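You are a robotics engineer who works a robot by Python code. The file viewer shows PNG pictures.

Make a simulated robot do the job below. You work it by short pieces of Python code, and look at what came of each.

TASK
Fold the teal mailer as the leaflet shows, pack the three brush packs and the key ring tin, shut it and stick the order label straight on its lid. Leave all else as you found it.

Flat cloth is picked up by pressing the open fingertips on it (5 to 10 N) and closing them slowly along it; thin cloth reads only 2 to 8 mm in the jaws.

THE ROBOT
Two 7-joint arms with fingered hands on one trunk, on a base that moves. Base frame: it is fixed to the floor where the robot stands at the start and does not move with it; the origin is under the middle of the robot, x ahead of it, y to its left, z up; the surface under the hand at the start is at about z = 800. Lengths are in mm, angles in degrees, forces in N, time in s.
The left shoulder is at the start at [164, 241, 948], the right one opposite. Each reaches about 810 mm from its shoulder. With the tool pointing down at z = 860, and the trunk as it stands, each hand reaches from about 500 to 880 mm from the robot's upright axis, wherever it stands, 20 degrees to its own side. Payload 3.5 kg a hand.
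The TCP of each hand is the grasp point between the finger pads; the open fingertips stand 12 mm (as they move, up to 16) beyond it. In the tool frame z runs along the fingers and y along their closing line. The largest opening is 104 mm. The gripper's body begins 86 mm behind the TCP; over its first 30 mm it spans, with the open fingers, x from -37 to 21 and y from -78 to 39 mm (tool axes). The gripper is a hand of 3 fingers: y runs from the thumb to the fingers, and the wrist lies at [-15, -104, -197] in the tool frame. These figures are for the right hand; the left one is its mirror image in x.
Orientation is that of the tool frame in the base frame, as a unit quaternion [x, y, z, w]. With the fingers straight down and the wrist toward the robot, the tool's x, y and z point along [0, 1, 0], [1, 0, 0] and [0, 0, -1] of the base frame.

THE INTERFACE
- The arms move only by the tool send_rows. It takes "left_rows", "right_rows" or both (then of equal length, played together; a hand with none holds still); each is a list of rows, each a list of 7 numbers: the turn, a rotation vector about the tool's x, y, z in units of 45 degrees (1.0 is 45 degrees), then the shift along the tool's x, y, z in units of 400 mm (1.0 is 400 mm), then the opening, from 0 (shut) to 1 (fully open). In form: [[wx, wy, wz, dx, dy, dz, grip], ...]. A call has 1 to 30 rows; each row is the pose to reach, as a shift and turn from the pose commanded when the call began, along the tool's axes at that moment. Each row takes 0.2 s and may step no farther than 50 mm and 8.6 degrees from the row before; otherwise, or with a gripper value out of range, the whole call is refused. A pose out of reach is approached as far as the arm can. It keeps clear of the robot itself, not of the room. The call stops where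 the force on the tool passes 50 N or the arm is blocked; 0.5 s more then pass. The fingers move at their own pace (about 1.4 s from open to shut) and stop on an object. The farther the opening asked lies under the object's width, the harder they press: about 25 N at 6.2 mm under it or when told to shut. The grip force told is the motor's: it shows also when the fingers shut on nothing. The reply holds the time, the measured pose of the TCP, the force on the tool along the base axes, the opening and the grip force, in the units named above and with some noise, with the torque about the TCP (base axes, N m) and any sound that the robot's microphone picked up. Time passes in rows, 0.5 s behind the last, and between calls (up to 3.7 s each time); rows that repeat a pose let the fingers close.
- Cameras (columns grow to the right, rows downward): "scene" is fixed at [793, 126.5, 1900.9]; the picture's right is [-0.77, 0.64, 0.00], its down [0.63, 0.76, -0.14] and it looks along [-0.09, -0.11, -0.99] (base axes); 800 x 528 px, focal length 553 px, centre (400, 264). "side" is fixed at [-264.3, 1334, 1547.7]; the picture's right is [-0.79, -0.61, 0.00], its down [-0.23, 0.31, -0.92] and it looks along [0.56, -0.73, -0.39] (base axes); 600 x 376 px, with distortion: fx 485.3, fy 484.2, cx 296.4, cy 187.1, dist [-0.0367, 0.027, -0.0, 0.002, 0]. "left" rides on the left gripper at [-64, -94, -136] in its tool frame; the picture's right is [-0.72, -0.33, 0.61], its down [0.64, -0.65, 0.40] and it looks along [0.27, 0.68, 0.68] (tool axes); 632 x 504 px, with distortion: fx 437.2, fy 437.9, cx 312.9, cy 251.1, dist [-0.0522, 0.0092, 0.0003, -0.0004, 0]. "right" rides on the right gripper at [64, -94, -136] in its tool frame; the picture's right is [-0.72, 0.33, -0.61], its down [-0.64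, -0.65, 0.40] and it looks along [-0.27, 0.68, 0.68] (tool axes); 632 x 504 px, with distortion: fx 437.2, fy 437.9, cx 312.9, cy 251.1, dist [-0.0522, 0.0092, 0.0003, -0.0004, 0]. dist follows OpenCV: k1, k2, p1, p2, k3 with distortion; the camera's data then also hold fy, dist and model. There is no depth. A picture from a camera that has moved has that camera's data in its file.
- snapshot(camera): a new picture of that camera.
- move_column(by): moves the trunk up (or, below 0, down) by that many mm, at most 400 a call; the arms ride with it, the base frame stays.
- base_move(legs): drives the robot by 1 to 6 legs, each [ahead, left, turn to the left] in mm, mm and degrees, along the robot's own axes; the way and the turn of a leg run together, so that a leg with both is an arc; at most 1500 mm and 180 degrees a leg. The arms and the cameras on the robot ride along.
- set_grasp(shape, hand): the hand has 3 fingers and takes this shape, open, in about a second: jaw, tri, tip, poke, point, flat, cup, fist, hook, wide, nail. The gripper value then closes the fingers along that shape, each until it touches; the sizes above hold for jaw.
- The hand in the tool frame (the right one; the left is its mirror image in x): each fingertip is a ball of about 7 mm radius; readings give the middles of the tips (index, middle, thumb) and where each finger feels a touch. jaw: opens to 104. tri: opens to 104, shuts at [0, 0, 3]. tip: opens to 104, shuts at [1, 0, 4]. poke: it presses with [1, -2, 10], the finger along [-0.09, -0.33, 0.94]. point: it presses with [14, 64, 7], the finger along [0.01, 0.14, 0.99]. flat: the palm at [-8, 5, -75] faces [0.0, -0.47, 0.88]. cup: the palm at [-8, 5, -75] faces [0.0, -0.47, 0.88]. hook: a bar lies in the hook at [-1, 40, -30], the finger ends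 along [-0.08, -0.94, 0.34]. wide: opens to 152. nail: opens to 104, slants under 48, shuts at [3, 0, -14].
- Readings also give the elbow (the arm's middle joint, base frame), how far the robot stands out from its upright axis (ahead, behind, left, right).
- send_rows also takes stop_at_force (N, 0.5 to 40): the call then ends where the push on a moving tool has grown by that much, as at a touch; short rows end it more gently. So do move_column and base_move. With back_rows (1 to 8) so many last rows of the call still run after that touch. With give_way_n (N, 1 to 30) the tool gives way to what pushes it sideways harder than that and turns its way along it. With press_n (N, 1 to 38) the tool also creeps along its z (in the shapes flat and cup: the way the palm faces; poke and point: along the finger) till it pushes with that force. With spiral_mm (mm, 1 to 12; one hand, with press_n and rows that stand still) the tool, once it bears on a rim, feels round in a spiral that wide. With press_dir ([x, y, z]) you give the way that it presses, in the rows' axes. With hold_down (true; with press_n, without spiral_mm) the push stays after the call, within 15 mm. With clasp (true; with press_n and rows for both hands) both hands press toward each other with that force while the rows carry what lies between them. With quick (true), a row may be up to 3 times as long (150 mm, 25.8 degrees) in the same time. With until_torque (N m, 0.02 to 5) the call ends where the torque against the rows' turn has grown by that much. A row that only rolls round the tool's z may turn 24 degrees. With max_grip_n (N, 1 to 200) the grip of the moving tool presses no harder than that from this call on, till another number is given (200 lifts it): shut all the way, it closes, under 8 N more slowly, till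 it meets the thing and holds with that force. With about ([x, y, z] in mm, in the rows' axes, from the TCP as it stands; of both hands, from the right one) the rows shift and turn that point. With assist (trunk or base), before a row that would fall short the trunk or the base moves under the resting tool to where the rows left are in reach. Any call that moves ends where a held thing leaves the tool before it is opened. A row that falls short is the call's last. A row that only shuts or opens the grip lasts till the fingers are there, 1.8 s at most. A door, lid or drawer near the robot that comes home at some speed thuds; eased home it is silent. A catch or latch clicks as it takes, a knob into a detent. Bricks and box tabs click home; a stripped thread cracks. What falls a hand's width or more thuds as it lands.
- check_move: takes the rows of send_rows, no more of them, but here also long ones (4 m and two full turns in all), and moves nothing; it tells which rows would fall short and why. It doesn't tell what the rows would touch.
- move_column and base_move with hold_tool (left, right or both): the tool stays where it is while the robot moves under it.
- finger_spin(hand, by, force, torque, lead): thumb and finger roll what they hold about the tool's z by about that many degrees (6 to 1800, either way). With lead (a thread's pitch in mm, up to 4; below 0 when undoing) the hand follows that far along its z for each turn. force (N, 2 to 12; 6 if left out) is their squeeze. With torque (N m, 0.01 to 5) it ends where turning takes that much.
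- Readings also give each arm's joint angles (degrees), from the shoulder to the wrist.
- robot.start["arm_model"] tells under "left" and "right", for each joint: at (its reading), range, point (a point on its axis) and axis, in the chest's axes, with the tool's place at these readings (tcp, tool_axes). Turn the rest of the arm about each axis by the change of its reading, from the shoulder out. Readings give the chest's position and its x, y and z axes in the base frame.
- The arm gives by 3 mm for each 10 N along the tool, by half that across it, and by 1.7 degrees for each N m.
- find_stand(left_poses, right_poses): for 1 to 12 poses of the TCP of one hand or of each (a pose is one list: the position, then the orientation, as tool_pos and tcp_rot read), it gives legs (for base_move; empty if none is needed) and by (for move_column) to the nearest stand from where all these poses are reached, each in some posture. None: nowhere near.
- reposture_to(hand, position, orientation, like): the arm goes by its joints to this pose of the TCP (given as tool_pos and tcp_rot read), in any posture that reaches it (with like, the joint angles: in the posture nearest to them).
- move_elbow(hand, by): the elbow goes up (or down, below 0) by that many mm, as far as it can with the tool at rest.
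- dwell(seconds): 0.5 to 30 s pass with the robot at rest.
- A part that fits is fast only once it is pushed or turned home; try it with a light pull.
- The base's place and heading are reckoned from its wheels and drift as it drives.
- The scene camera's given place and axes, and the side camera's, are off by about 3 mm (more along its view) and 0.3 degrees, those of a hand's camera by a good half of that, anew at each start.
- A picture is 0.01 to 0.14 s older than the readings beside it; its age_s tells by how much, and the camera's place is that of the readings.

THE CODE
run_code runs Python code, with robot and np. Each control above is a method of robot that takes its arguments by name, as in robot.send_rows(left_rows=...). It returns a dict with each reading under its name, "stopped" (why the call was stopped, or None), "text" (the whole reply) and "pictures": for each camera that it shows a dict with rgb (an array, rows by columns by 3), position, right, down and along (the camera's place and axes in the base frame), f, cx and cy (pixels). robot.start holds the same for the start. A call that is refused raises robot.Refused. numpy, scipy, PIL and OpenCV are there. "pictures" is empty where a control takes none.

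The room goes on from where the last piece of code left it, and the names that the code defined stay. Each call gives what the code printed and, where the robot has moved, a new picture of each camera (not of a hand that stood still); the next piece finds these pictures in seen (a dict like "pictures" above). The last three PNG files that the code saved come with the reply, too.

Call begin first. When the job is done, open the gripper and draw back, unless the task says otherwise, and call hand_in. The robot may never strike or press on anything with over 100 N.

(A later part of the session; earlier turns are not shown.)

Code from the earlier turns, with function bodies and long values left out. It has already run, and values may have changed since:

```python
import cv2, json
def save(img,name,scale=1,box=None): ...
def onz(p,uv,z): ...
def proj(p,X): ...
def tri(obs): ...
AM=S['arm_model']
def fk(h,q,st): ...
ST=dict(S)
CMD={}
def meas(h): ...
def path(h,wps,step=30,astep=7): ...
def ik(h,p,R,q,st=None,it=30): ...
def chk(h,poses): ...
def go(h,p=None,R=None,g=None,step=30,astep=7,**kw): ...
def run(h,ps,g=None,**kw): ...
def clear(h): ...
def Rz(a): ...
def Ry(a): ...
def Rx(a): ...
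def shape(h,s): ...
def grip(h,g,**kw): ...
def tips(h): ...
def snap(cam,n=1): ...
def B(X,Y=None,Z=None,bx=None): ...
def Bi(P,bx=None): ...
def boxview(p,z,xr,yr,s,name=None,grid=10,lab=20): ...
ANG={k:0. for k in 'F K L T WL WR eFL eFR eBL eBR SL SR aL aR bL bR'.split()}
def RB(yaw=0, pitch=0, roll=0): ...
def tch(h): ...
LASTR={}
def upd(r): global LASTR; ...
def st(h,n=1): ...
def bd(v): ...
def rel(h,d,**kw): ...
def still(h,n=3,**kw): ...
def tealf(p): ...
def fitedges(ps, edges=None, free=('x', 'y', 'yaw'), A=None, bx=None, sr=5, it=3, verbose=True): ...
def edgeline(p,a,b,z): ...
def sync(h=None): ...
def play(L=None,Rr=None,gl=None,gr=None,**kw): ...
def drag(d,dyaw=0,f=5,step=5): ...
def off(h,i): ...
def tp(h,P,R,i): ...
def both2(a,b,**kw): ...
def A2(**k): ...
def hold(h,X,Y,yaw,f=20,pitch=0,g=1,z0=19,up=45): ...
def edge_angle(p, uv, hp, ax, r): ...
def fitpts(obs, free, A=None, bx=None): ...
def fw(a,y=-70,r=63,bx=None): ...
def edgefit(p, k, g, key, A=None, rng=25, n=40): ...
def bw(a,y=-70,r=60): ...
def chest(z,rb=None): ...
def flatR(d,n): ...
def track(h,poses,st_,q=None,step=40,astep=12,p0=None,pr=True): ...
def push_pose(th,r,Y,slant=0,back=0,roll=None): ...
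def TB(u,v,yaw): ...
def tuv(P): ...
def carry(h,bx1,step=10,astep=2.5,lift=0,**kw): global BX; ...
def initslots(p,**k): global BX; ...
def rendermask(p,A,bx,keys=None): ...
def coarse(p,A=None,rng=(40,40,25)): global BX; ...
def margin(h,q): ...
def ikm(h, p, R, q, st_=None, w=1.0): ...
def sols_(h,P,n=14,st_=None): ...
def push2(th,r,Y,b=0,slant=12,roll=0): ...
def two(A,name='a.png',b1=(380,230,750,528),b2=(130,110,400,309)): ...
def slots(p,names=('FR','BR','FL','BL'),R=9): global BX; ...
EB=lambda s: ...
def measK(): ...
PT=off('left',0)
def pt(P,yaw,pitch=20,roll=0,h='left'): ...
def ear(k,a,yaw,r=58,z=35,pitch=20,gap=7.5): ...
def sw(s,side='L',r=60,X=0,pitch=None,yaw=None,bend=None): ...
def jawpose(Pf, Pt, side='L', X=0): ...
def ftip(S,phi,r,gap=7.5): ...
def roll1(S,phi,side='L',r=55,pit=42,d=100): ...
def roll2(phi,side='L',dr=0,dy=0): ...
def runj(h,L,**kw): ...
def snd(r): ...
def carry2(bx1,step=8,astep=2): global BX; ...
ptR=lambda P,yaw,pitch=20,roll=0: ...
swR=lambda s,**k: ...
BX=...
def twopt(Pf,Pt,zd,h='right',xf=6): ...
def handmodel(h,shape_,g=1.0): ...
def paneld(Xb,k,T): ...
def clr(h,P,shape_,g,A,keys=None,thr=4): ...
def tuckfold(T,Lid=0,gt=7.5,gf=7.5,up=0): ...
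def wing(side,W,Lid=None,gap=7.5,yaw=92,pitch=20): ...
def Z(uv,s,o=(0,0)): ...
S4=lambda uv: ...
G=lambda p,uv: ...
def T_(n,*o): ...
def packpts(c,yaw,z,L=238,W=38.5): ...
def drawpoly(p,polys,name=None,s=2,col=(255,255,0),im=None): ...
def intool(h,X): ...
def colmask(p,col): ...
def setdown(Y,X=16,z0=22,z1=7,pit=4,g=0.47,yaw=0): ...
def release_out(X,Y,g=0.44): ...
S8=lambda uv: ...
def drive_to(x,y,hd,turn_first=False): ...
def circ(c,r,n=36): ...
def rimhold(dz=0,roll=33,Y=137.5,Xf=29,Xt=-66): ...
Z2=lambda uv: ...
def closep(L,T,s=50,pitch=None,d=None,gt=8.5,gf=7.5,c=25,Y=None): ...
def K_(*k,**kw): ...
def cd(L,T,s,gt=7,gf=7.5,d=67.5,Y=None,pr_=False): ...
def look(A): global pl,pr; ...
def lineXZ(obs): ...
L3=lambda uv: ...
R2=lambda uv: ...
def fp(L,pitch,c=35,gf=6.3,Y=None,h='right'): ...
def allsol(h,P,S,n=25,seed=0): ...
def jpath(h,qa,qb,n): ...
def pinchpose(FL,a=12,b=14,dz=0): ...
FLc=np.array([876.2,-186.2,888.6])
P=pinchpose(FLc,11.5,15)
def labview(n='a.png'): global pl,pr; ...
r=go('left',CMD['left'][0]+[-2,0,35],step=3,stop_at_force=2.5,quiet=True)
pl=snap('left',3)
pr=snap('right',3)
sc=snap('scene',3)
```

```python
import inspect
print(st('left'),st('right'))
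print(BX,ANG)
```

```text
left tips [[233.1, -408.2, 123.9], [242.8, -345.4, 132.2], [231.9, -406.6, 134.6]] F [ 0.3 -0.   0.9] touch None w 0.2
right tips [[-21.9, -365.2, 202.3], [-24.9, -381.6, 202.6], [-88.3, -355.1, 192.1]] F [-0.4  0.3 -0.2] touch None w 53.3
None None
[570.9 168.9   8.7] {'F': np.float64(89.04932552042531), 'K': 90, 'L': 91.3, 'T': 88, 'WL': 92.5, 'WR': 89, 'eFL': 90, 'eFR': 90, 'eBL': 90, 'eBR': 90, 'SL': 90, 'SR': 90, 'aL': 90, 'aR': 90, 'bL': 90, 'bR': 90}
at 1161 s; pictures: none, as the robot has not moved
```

```python
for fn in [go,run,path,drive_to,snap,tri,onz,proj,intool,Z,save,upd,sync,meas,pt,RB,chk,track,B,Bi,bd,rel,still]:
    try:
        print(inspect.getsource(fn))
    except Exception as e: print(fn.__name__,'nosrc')
pl=snap('left'); pr=snap('right'); psc=snap('scene'); psd=snap('side')
save(pl['rgb'],'a.png',2); save(pr['rgb'],'b.png',2); save(psc['rgb'],'c.png',2)
print(ST['left']); print(CMD['left'])
```

```text
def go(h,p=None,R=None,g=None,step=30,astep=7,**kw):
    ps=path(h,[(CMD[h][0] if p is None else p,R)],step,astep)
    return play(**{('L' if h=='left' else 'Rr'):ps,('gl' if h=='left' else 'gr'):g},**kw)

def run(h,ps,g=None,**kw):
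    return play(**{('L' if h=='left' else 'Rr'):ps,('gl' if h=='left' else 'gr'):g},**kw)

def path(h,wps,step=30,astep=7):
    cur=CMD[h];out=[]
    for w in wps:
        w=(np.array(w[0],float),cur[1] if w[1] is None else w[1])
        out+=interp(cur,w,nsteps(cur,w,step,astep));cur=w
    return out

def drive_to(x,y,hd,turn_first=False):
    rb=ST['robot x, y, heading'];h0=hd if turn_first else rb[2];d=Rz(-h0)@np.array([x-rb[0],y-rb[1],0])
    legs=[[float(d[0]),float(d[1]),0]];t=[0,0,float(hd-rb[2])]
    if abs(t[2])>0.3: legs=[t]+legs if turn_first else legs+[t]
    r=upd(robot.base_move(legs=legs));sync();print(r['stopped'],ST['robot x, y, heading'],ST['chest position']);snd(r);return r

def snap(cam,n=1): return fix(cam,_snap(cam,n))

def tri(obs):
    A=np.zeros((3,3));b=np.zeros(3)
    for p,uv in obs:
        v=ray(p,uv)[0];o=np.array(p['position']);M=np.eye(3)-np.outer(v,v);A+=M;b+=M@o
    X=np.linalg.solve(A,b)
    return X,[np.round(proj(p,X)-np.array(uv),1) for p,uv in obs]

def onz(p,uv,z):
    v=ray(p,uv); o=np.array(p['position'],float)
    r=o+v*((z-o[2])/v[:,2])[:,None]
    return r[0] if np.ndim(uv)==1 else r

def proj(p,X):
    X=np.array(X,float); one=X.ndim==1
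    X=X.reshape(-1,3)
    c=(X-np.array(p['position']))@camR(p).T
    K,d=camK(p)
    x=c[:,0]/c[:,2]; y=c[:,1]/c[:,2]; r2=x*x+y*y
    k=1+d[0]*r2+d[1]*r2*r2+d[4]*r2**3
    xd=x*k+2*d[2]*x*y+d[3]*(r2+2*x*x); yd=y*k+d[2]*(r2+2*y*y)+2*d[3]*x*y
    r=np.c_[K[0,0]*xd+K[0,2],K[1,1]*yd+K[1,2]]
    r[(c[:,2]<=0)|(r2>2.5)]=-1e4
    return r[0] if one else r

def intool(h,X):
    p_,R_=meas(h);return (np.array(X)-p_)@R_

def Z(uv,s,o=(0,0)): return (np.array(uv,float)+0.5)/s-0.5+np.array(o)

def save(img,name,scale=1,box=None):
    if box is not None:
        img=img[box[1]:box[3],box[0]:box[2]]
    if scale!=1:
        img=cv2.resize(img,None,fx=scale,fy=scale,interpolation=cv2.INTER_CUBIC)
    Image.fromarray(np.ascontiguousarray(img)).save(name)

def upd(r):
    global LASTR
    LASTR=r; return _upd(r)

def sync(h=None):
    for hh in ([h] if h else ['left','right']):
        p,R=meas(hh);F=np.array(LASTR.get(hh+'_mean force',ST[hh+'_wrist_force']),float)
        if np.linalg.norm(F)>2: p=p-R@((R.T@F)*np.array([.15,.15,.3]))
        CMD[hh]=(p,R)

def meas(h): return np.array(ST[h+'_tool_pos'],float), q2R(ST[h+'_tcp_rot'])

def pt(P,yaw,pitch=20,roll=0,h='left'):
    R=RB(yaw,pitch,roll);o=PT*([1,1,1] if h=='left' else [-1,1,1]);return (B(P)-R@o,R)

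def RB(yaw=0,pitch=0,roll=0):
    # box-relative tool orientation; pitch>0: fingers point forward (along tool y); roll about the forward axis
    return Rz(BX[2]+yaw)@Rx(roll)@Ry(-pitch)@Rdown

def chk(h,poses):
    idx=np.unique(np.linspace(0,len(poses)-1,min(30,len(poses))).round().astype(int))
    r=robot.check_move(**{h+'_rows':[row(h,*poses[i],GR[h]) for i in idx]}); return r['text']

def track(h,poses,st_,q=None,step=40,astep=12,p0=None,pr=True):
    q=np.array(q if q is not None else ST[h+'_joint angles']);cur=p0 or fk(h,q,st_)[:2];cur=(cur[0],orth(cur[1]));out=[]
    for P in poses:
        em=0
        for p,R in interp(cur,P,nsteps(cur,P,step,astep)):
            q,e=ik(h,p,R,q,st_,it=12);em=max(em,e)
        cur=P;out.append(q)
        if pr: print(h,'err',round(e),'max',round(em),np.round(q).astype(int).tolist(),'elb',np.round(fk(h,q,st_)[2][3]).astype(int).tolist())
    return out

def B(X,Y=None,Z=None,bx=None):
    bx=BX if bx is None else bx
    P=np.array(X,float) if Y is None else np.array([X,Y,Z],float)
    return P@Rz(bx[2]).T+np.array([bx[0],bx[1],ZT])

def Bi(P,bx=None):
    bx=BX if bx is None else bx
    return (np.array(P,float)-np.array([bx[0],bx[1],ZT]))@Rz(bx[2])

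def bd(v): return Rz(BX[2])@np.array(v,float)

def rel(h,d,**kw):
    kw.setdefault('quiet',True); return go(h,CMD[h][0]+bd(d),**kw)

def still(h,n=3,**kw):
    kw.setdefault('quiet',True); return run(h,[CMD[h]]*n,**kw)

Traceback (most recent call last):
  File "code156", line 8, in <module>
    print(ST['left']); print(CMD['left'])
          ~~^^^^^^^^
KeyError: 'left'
at 1161 s; pictures: a.png, b.png, c.png
```

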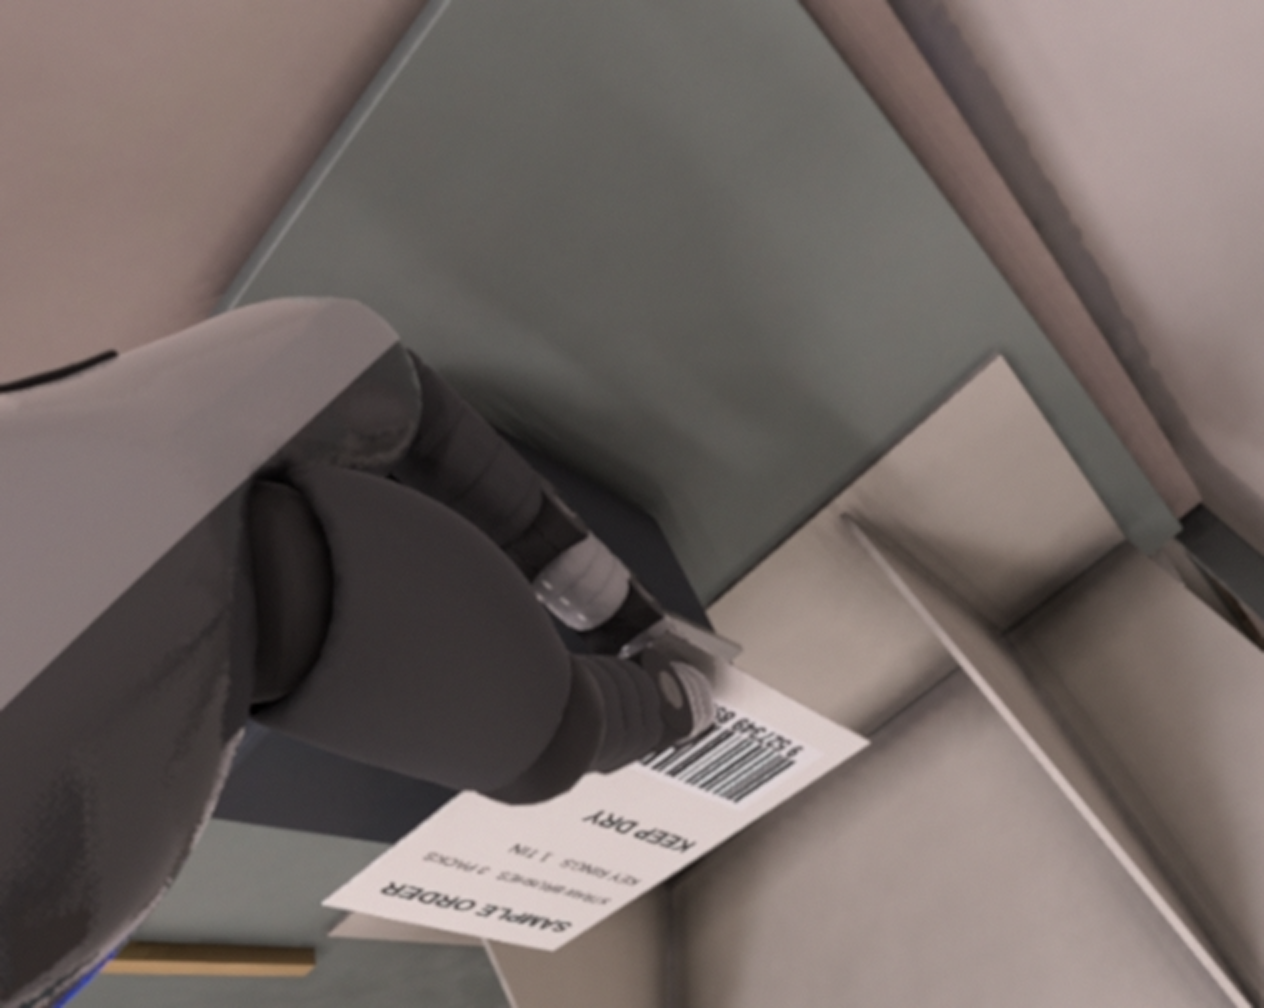

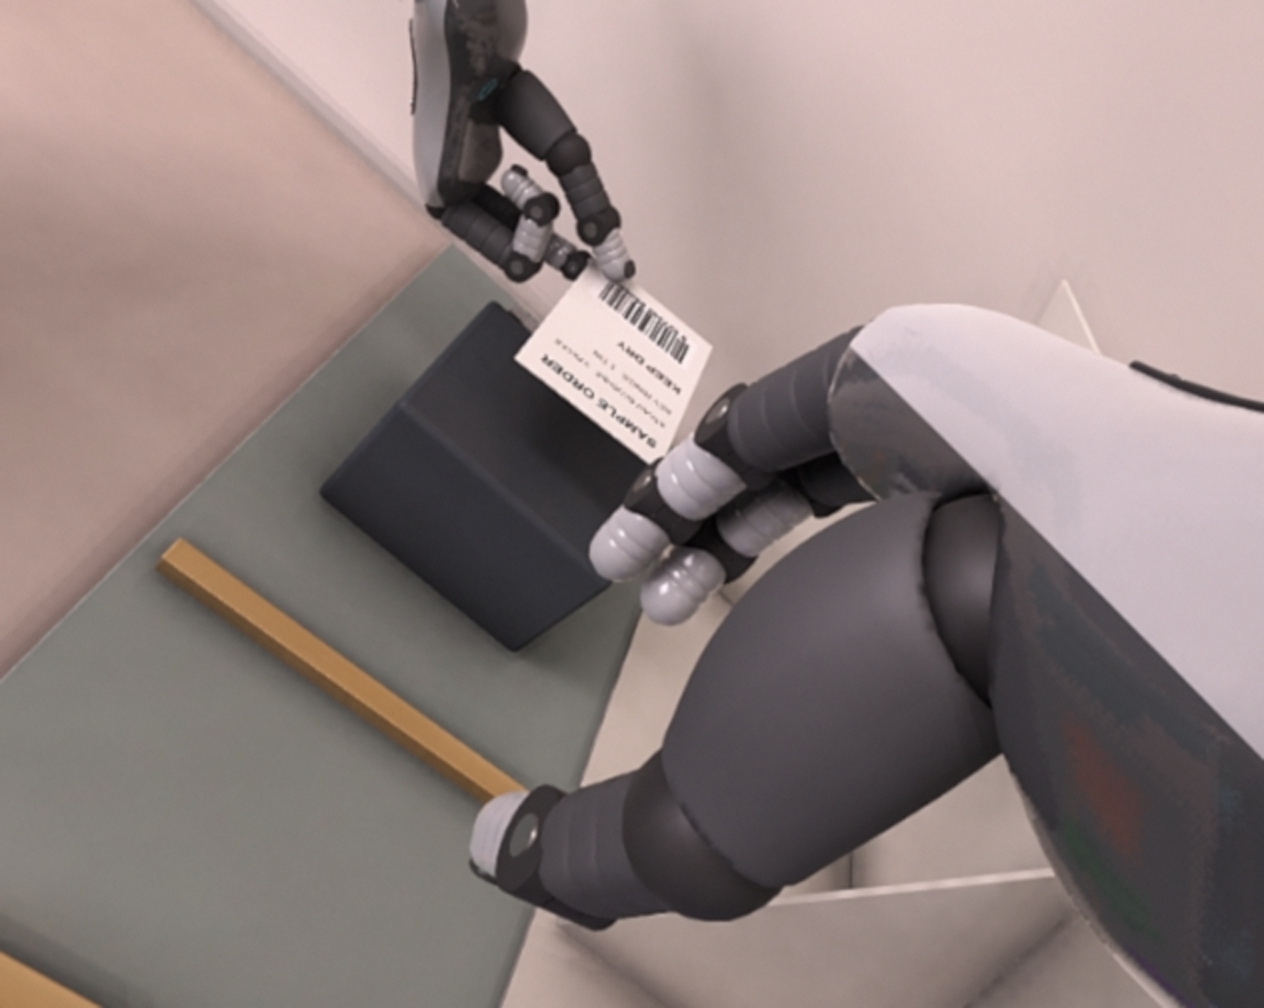

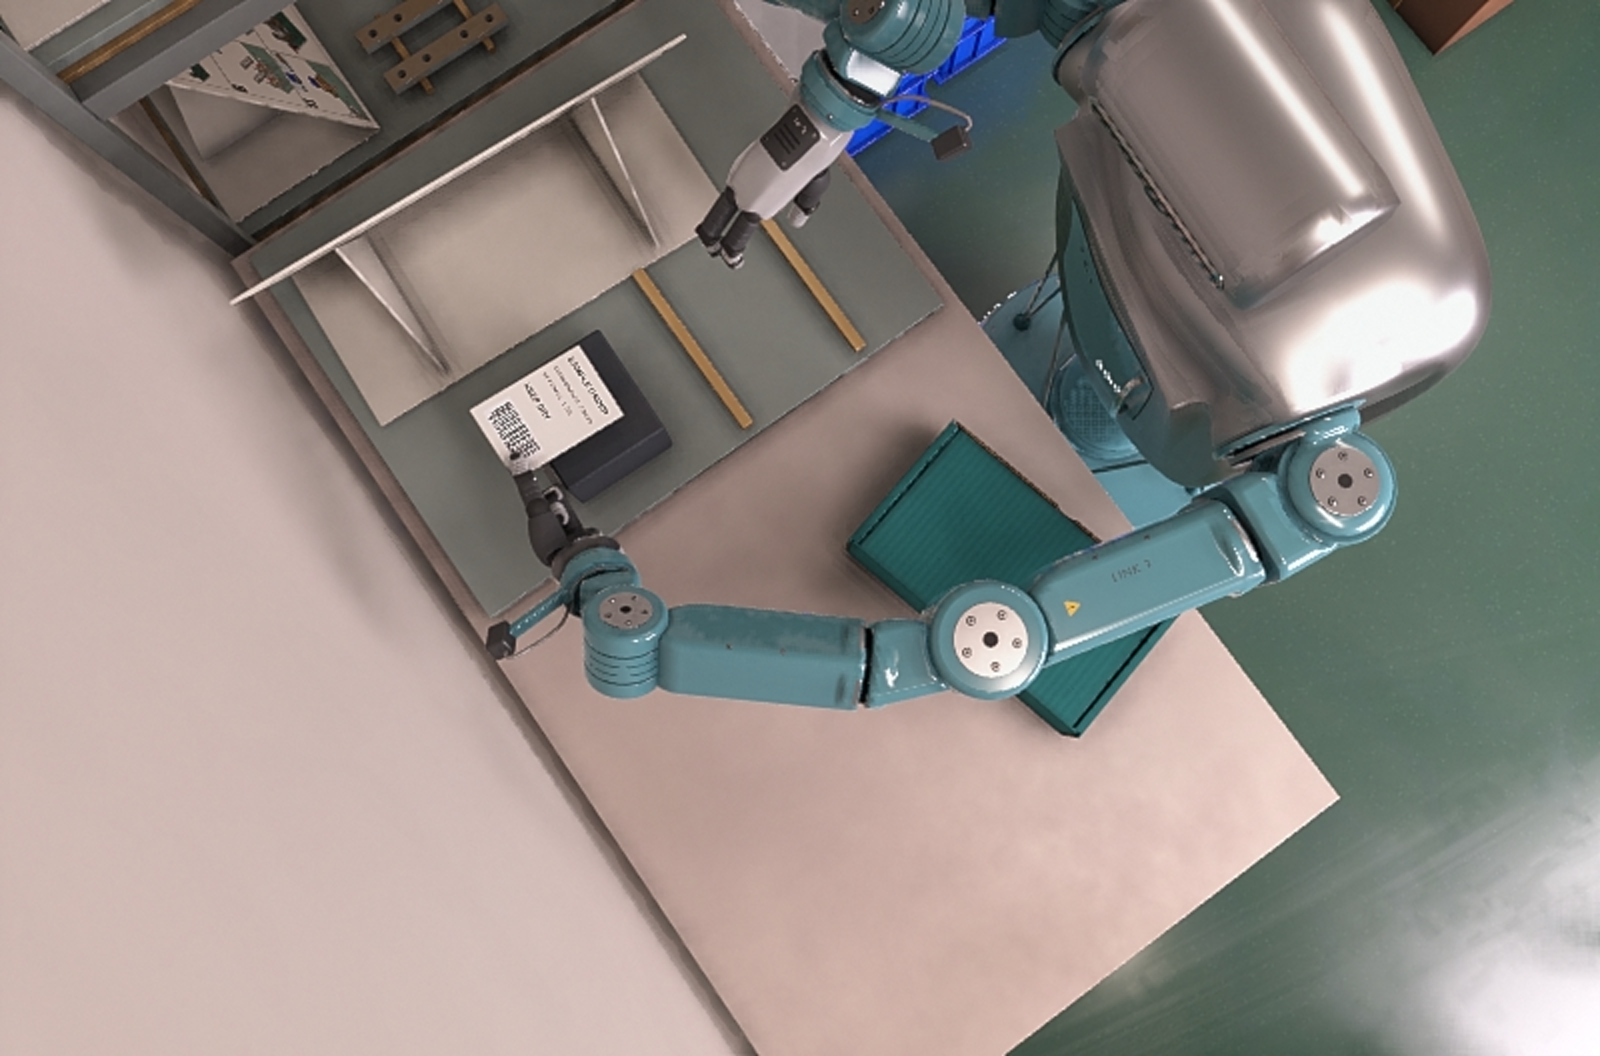

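```python
from scipy.optimize import least_squares
from scipy.spatial.transform import Rotation as Rot
def labpts(x,LW=(115,75.5)):
    R=Rot.from_rotvec(x[3:6]).as_matrix()
    L_,W_=LW
    c=np.array([[-L_/2,0,-W_/2],[-L_/2,0,W_/2],[L_/2,0,W_/2],[L_/2,0,-W_/2]]) # HL,HR,FR,FL
    return c@R.T+x[:3]
def fitlab(obs,x0=None,free_size=False):
    p_,R_=meas('left')
    def f(x):
        C=labpts(x,x[6:8] if free_size else (115,75.5))@R_.T+p_
        r=[]
        for p,i,uv,w in obs: r+=list(w*(proj(p,C[i])-uv))
        Rl=Rot.from_rotvec(x[3:6]).as_matrix()
        r.append(0.5*((np.array([-0.5,0,3.5])-x[:3])@Rl[:,1]))
        return np.array(r)
    x0=np.array([46,0,29,0,0,0]+([115,75.5] if free_size else []),float)
    s=least_squares(f,x0)
    return s.x,np.round(s.fun,1)
obs=[(pl,1,Z((871,742),2),1),(pl,2,Z((553,950),2),1),(pl,3,Z((323,903),2),1),
     (pr,1,Z((713,346),2),.5),(pr,3,Z((514,357),2),.5),
     (psc,1,Z((470,412),2),.5),(psc,2,Z((578,345),2),.5),(psc,3,Z((625,413),2),.5)]
for fs in (False,True):
    x,r=fitlab(obs,free_size=fs);print(np.round(x[:3],1),np.round(np.degrees(x[3:6]),1),np.round(x[6:],1),r)
x,r=fitlab(obs[:3]);print(np.round(x[:3],1),np.round(np.degrees(x[3:6]),1),np.round(x[6:],1),r)
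print(np.round(labpts(x),1))
print(meas('left'))
```

```text
[45.  -0.2 32.3] [ 6.5 -3.1  3.6] [] [ 0.9 -0.5 -0.4 -0.  -0.9  0.1 -0.4 -0.4 -0.1  1.  -0.8 -2.  -0.3 -1.5 -0.9 -1.3  0. ]
[44.3 -0.8 31.2] [ 6.5 -2.9  3.4] [113.2  74.8] [-0.1 -0.1 -0.1  0.  -0.2 -0.2 -0.6 -0.8  0.2 -0.2 -0.6 -1.8 -0.5 -1.  -1.3 -0.9  0.3]
[45.8  0.3 33.3] [ 6.7 -3.3  3.7] [] [ 0.1  0.   0.  -0.1 -0.1  0.1 -0.3]
[[ -9.4   1.2  -7.7]
 [-13.5  -7.7  67.1]
 [101.1  -0.7  74.3]
 [105.2   8.2  -0.6]]
(array([ 862.6, -195.6,  929.7]), array([[-1. ,  0. , -0.2],
       [ 0.2, -0. , -1. ],
       [-0. , -1. , -0. ]]))
at 1161 s; pictures: none, as the robot has not moved
```

```python
XL,_=fitlab(obs)
print(ST.keys())
print([ (j['range']) for j in robot.start['arm_model']['left']['joints']] if 'joints' in robot.start['arm_model']['left'] else robot.start['arm_model']['left'].keys())
```

```text
dict_keys(['stopped', 'text', 't', 'left_tool_pos', 'left_tcp_rot', 'left_wrist_force', 'left_ft_torque', 'left_gripper_width', 'left_grasp_force', 'left_shape', 'left_fingertips', 'left_joint angles', 'left_elbow', 'right_tool_pos', 'right_tcp_rot', 'right_wrist_force', 'right_ft_torque', 'right_gripper_width', 'right_grasp_force', 'right_shape', 'right_fingertips', 'right_joint angles', 'right_elbow', 'trunk travel left (down, up)', 'robot x, y, heading', 'stands out', 'chest position', 'chest axes', 'pictures', 'arm_model', "right joints allow a turn about the tool's z of", 'taken', "left joints allow a turn about the tool's z of", 'left_mean force', 'right_mean force', 'right_touch', 'stopped in row 14 (right hand)', 'stopped in row 11 (right hand)', 'left_touch', 'stopped in row 15 (left hand)', 'stopped in row 11 (left hand)', 'left_still pressing with', 'stopped in row 9 (right hand)', 'stopped in row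 10 (right hand)', 'stopped in row 5 (right hand)', 'right hand out of reach, approached as far as the arm can', 'right_still pressing with', 'heard', 'stopped in row 4 (right hand)', 'left hand out of reach, approached as far as the arm can', 'stopped in row 1 (right hand)', 'stopped in row 12 (right hand)', 'stopped in row 6 (right hand)', 'stopped in row 3 (right hand)', 'stopped in row 8 (right hand)'])
dict_keys(['at', 'range', 'point', 'axis', 'slides', 'tcp', 'tool_axes'])
at 1161 s; pictures: none, as the robot has not moved
```

```python
print(np.round(AM['left']['range']).tolist(), np.round(AM['right']['range']).tolist())
RL0=np.array([[-1,0,0],[0,0,-1],[0,-1,0]],float).T  # columns: label x,y,z in box frame
print(np.linalg.det(RL0))
def labpose(phi,dz=0,cx=2,cy=-19,yaw=0,xl=None,zl=74,psi=0):
    xl=XL if xl is None else xl
    Rl=Rz(yaw)@Ry(psi)@Rx(phi)@RL0      # left edge (at +Y) up
    edge=np.array([cx,cy,zl+dz])+Rz(yaw)@[0,-75.5/2,0]
    c=edge-Rl@[0,0,75.5/2]
    Rlt=Rot.from_rotvec(xl[3:6]).as_matrix()
    Rt_=Rl@Rlt.T
    p=c-Rt_@xl[:3]
    return B(p),Rz(BX[2])@Rt_
for phi in (20,24,30):
    P=labpose(phi);print(phi,np.round(Bi(P[0]),1),np.round(Rz(-BX[2])@P[1],2).tolist())
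q0=np.array(ST['left_joint angles'])
for rb in [(0,240,0),(0,100,0),(50,100,-10),(50,240,-20),(0,170,-10),(80,240,-20)]:
  for cz in (1050,1150):
    s_=chest(cz,list(rb))
    q,e=ik('left',*labpose(24),q0,s_,it=100)
    print(rb,cz,round(e),np.round(q).astype(int).tolist(),np.round(fk('left',q,s_)[2][3]).astype(int).tolist())
```

```text
[[-66.0, 170.0], [-23.0, 147.0], [-147.0, 147.0], [2.0, 144.0], [-164.0, 164.0], [-115.0, 115.0], [-172.0, 172.0]] [[-66.0, 170.0], [-23.0, 147.0], [-147.0, 147.0], [2.0, 144.0], [-164.0, 164.0], [-115.0, 115.0], [-172.0, 172.0]]
1.0
20 [48.7  6.5 97.5] [[-1.0, -0.06, -0.06], [0.03, 0.45, -0.89], [0.08, -0.89, -0.44]]
24 [ 48.7   4.8 101.8] [[-1.0, -0.06, -0.06], [0.02, 0.51, -0.86], [0.08, -0.86, -0.51]]
30 [ 48.7   1.5 108.1] [[-1.0, -0.06, -0.06], [0.01, 0.6, -0.8], [0.08, -0.8, -0.59]]
(0, 240, 0) 1050 0 [121, 10, -105, 68, 123, -67, 149] [421, 508, 1112]
(0, 240, 0) 1150 0 [102, 3, -108, 48, 122, -64, 136] [387, 467, 1145]
(0, 100, 0) 1050 0 [121, 32, -104, 80, 121, -71, 141] [390, 478, 1105]
(0, 100, 0) 1150 0 [103, 24, -108, 64, 121, -65, 129] [371, 440, 1153]
(50, 100, -10) 1050 0 [121, 58, -99, 107, 112, -72, 155] [435, 521, 1086]
(50, 100, -10) 1150 0 [108, 50, -111, 96, 111, -58, 145] [422, 497, 1165]
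(50, 240, -20) 1050 0 [132, 51, -113, 111, 112, -60, 172] [510, 559, 1124]
(50, 240, -20) 1150 0 [110, 45, -114, 99, 105, -51, 166] [495, 542, 1175]
(0, 170, -10) 1050 0 [123, 41, -105, 91, 117, -67, 153] [432, 518, 1107]
(0, 170, -10) 1150 0 [107, 33, -112, 77, 118, -58, 142] [412, 488, 1166]
(80, 240, -20) 1050 0 [148, 46, -131, 118, 119, -48, 172] [521, 551, 1178]
(80, 240, -20) 1150 0 [115, 46, -119, 107, 103, -47, 172] [521, 546, 1190]
at 1161 s; pictures: none, as the robot has not moved
```

```python
p0,R0=CMD['left']
r=go('left',p0+[-20,30,40],step=15,quiet=True);print(r['stopped'])
r=go('left',p0+[-90,150,70],step=20,quiet=True);print(r['stopped']);st('left')
print(ST['left_joint angles'],ST['left_elbow'],ST['chest position'])
r=upd(robot.move_column(by=1150-ST['chest position'][2]));sync();print(r['stopped'],ST['chest position'],ST['left_tool_pos'],ST['right_tool_pos'],ST['left_elbow'],ST['right_elbow'],clear('left'),clear('right'));snd(r)
```

```text
None
None
left tips [[165.2, -247.1, 193.5], [174.8, -184.2, 201.8], [164.0, -245.4, 204.2]] F [-0.6  0.1 -1.3] touch [[-2.2, 0.2, 3.7], None, [0.0, 0.7, 2.3]] w 0.2
[121.2, 49.2, -91.7, 93.4, 131.9, -54.6, 136.7] [643.3, 389.5, 1064.4] [270.7, 46.7, 1023.7]
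None [224.2, 64.2, 1148.3] [772.2, -46.4, 1124.9] [571.3, -199.5, 1126.1] [618.5, 347.1, 1116.5] [356.5, -394.4, 1114.9] (126, 9) (96, 18)
at 1166 s; pictures: scene, right, left, side
```

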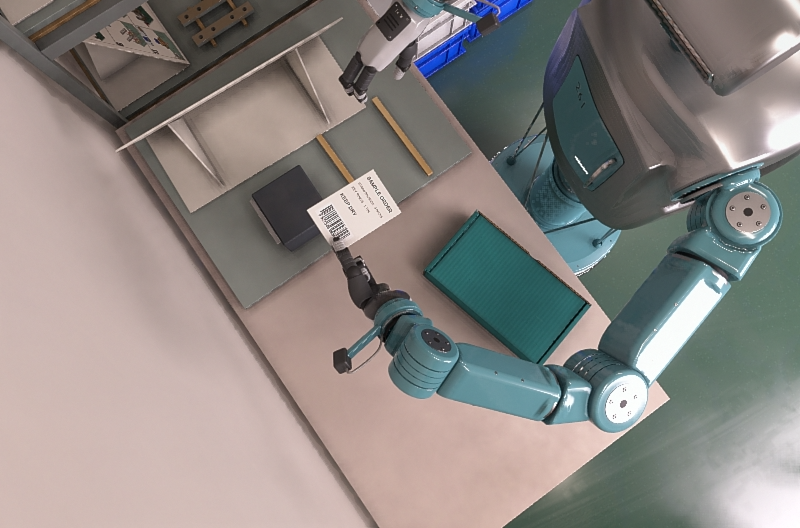

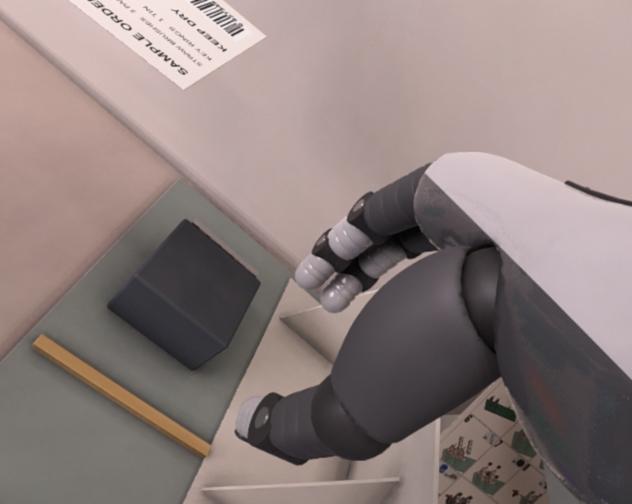

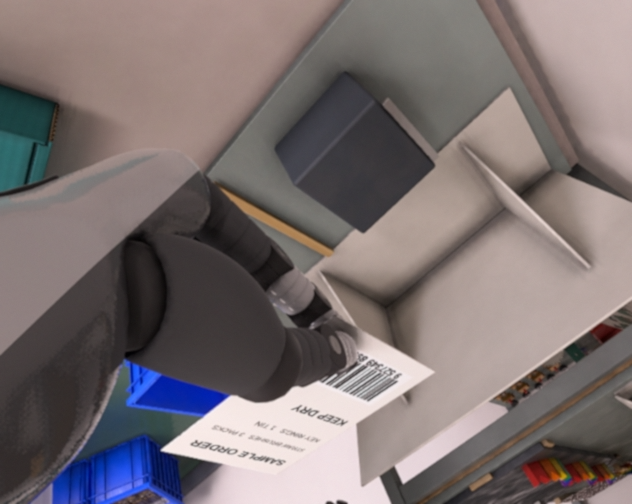

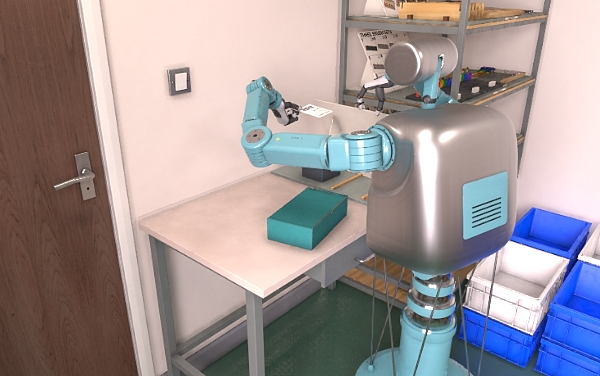

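```python
psc0=snap('scene',4); psd0=snap('side',3)
drive_to(0,180,0,turn_first=True)
st('left')
boxview(psc0,74,(-110,110),(-165,165),4,'a.png')
```

```text
None [1.6, 182.6, -0.1] [65.5, 181.2, 1149.5]
left tips [[63.6, 84.4, 319.4], [50.7, 146.7, 327.7], [62.0, 85.6, 330.1]] F [0.  0.2 0.4] touch [[-1.1, -0.2, 3.8], None, [0.5, -1.1, 3.1]] w 0.2
at 1169 s; pictures: scene, right, left, side, a.png
```

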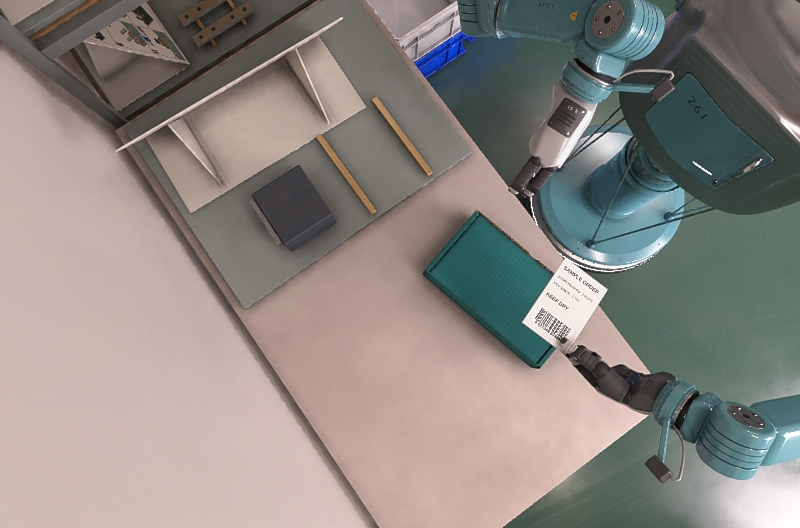

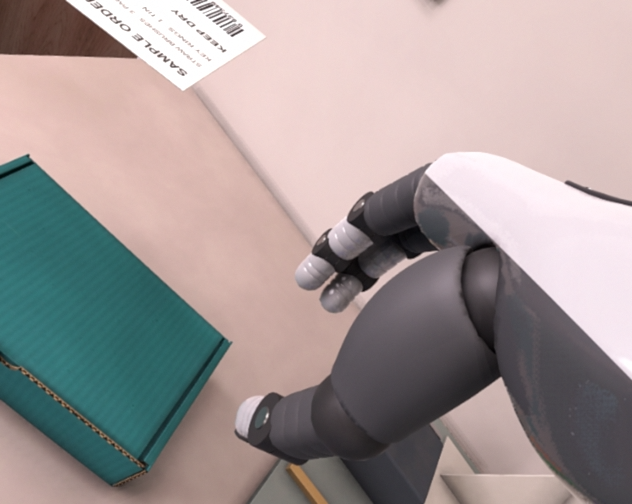

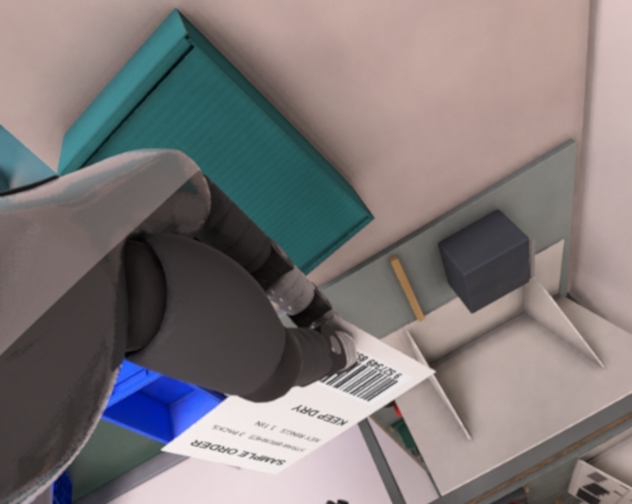

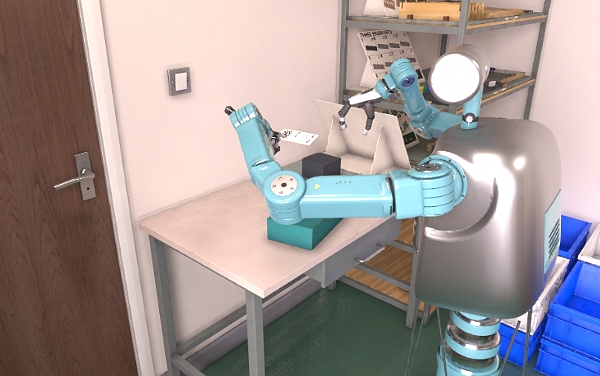

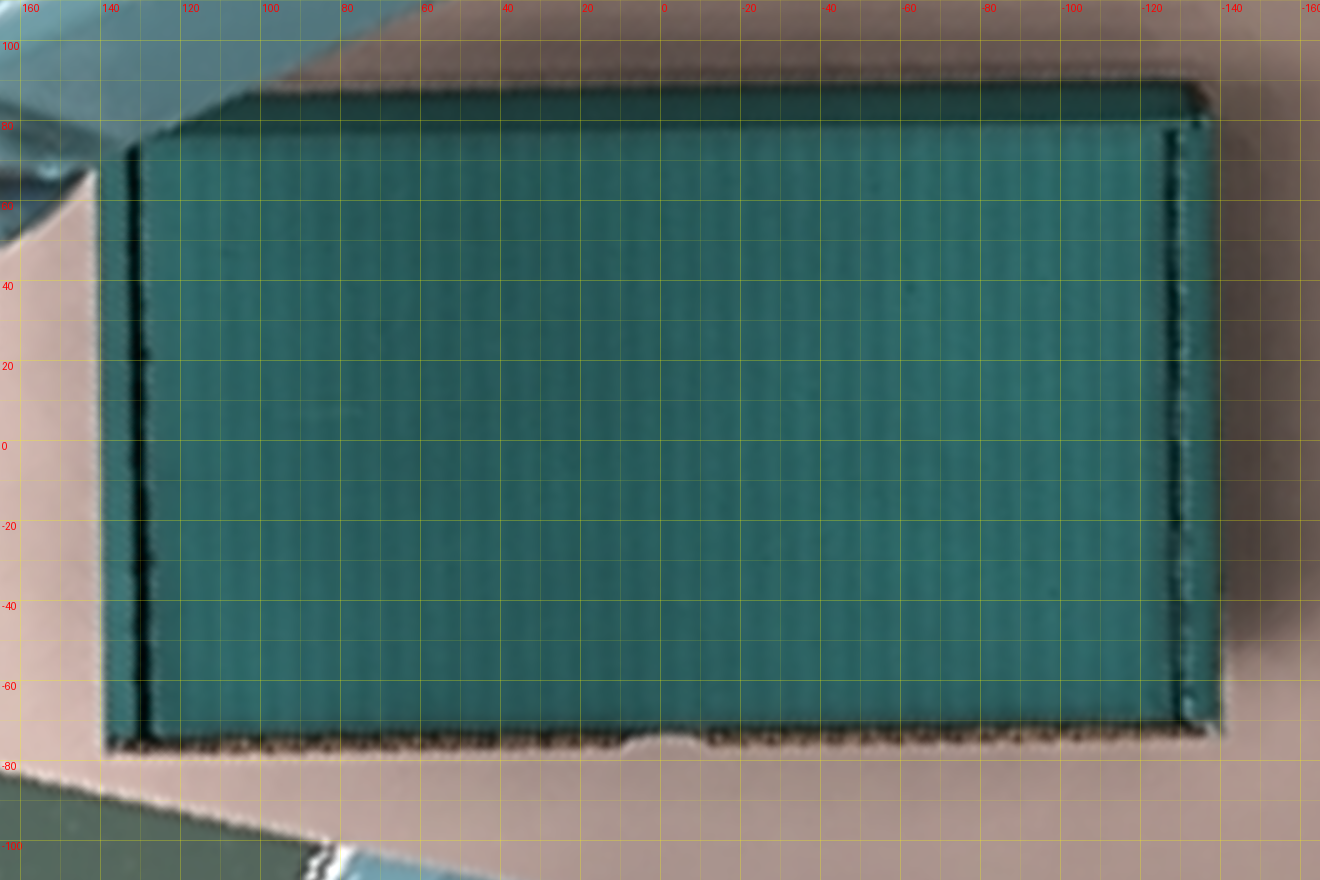

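```python
BX=np.array([571.3,169.5,9.55])
pl=snap('left',3);pr=snap('right',3)
boxview(psc0,74,(-110,110),(-165,165),3,'a.png')
boxview(pl,74,(-110,110),(-165,165),3,'b.png')
boxview(pr,74,(-110,110),(-165,165),3,'c.png')
```

```text
at 1169 s; pictures: a.png, b.png, c.png
```

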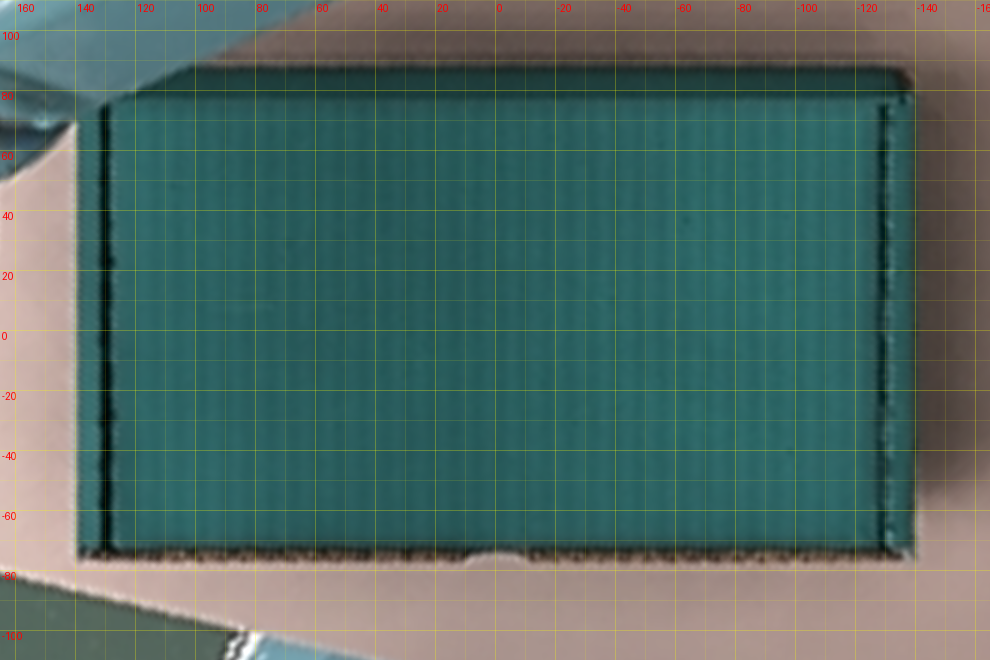

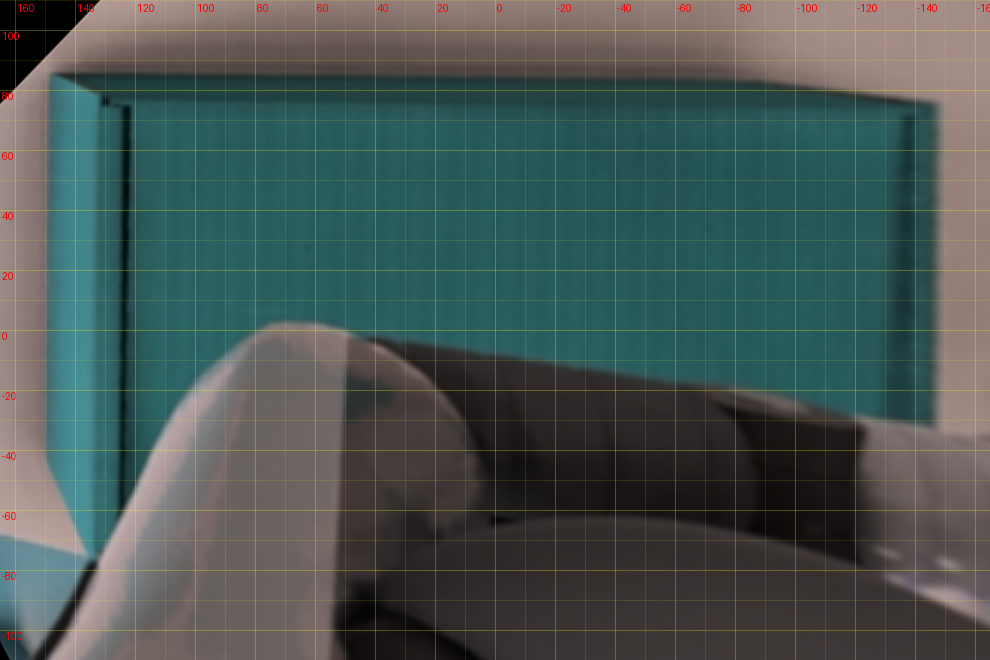

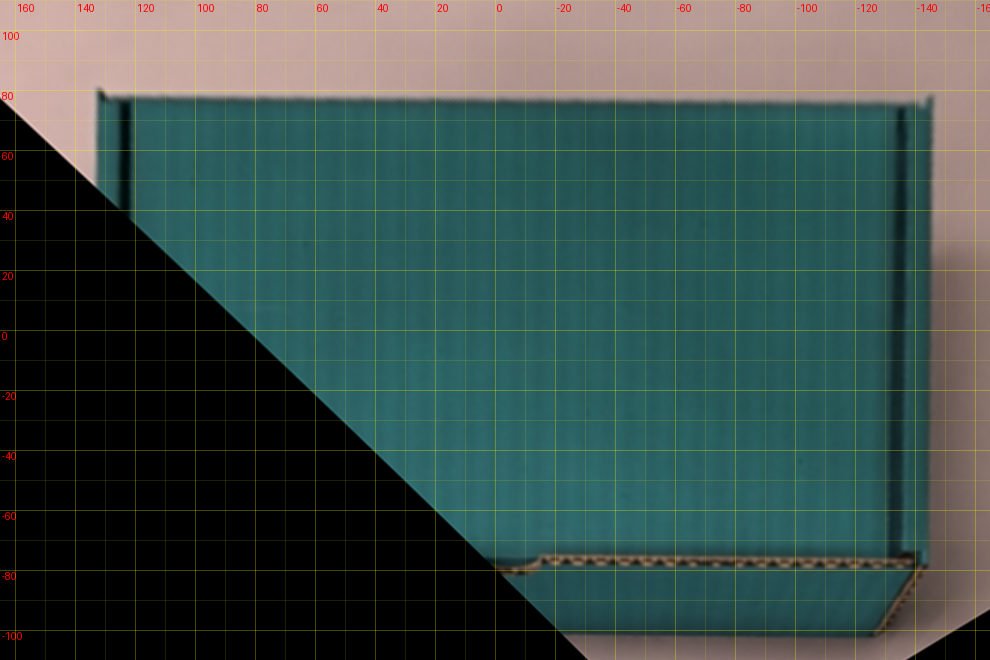

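```python
BXS=BX.copy()
BX=np.array([571.3,163.4,9.0])
track('left',[labpose(24,dz=120),labpose(24,dz=30),labpose(24)],ST)
print(ST['right_joint angles'],np.round(Bi(CMD['right'][0])),np.round(Rz(-BX[2])@CMD['right'][1],2).tolist(),PT)
for yaw,pitch in [(30,20),(45,25),(60,25),(75,25)]:
    print(yaw,pitch)
    track('right',[pt((15,-120,180),yaw,pitch,h='right'),pt((15,-51,78),yaw,pitch,h='right')],ST)
print(chk('left',path('left',[labpose(24,dz=120),labpose(24)])))
```

```text
left err 0 max 0 [100, 13, -73, 57, 98, -88, 144] elb [387, 459, 1152]
left err 0 max 0 [91, 14, -76, 59, 94, -80, 142] elb [383, 464, 1105]
left err 0 max 0 [88, 13, -77, 58, 93, -77, 140] elb [381, 463, 1090]
[89.1, 31.8, -40.6, 124.9, 59.2, -111.1, 53.5] [-104.  -95.  327.] [[-0.1, 0.98, 0.17], [0.99, 0.1, 0.02], [-0.0, 0.17, -0.99]] [-13.7  64.2  -1. ]
30 20
right err 0 max 0 [50, 46, -30, 113, 61, -60, 3] elb [242, -268, 992]
right err 0 max 0 [40, 36, -38, 110, 42, -52, 6] elb [229, -222, 936]
45 25
right err 0 max 0 [51, 45, -28, 99, 85, -57, -29] elb [247, -263, 992]
right err 0 max 0 [42, 36, -35, 97, 73, -46, -29] elb [236, -225, 943]
60 25
right err 0 max 0 [59, 38, -29, 79, 99, -71, -52] elb [285, -236, 1004]
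right err 0 max 0 [50, 31, -34, 79, 92, -59, -56] elb [272, -201, 955]
75 25
right err 0 max 0 [72, 29, -33, 53, 105, -87, -72] elb [333, -195, 1040]
right err 0 max 0 [62, 23, -36, 54, 101, -76, -78] elb [321, -162, 988]
every row is in reach
left fingertips at the last pose, as now bent (base frame): [[619.0, 174.0, 896.0], [605.0, 223.0, 935.0], [619.0, 170.0, 906.0]]
at 1169 s; pictures: scene, side
```

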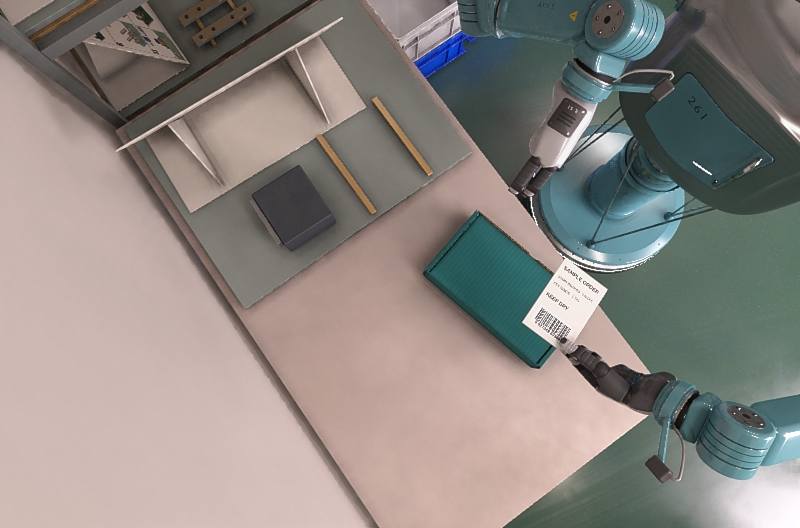

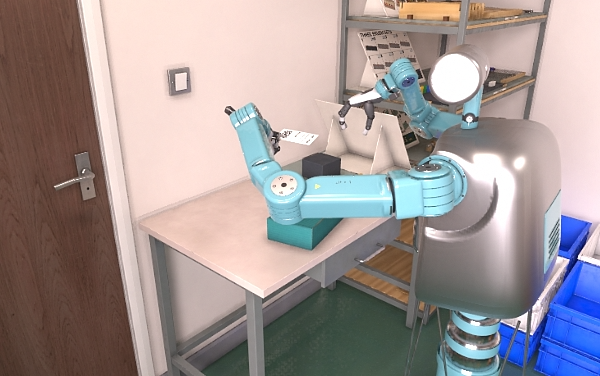

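```python
shape('right','point')
r=go('right',*pt((5,-130,150),45,25,h='right'),quiet=True);print(r['stopped'])
r=run('left',path('left',[labpose(24,dz=120),labpose(24,dz=40)],step=20,astep=5),quiet=True);print(r['stopped'])
st('left');st('right');print(ST['left_joint angles'],ST['right_joint angles'],ST['right_elbow'],ST['chest position'])
pl=snap('left',3);pr=snap('right',3);psc=snap('scene',3)
def labworld(xl=None):
    p_,R_=meas('left');return labpts(XL if xl is None else xl)@R_.T+p_
print(np.round(Bi(labworld()),1))
print(np.round(proj(pl,labworld())*2),np.round(proj(pr,labworld())*2))
save(pl['rgb'],'a.png',2);save(pr['rgb'],'b.png',2)
```

```text
None
None
left tips [[48.8, 3.9, 136.2], [42.9, 53.9, 175.9], [48.0, -0.5, 146.1]] F [ 0.1 -0.5  0.2] touch [[-1.6, 0.0, 3.9], None, [-0.6, 0.2, 3.4]] w 0.2
right tips [[3.4, -131.4, 147.6], [-41.9, -208.8, 170.7], [-26.6, -157.3, 158.8]] F [ 0.  -0.4 -0.2] touch None w 96.1
[92.0, 13.7, -75.9, 59.4, 94.3, -81.1, 142.7] [48.5, 50.2, -33.5, 98.8, 90.6, -49.5, -32.9] [227.6, -280.1, 997.1] [65.0, 182.4, 1148.0]
[[ 59.3  12.1 145.7]
 [ 59.4 -56.9 115. ]
 [-55.6 -57.2 115.1]
 [-55.7  11.8 145.8]]
[[675. 625.]
 [878. 738.]
 [557. 948.]
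 [327. 900.]] [[529. 204.]
 [555. 388.]
 [272. 267.]
 [263.  24.]]
at 1176 s; pictures: scene, right, left, side, a.png, b.png
```

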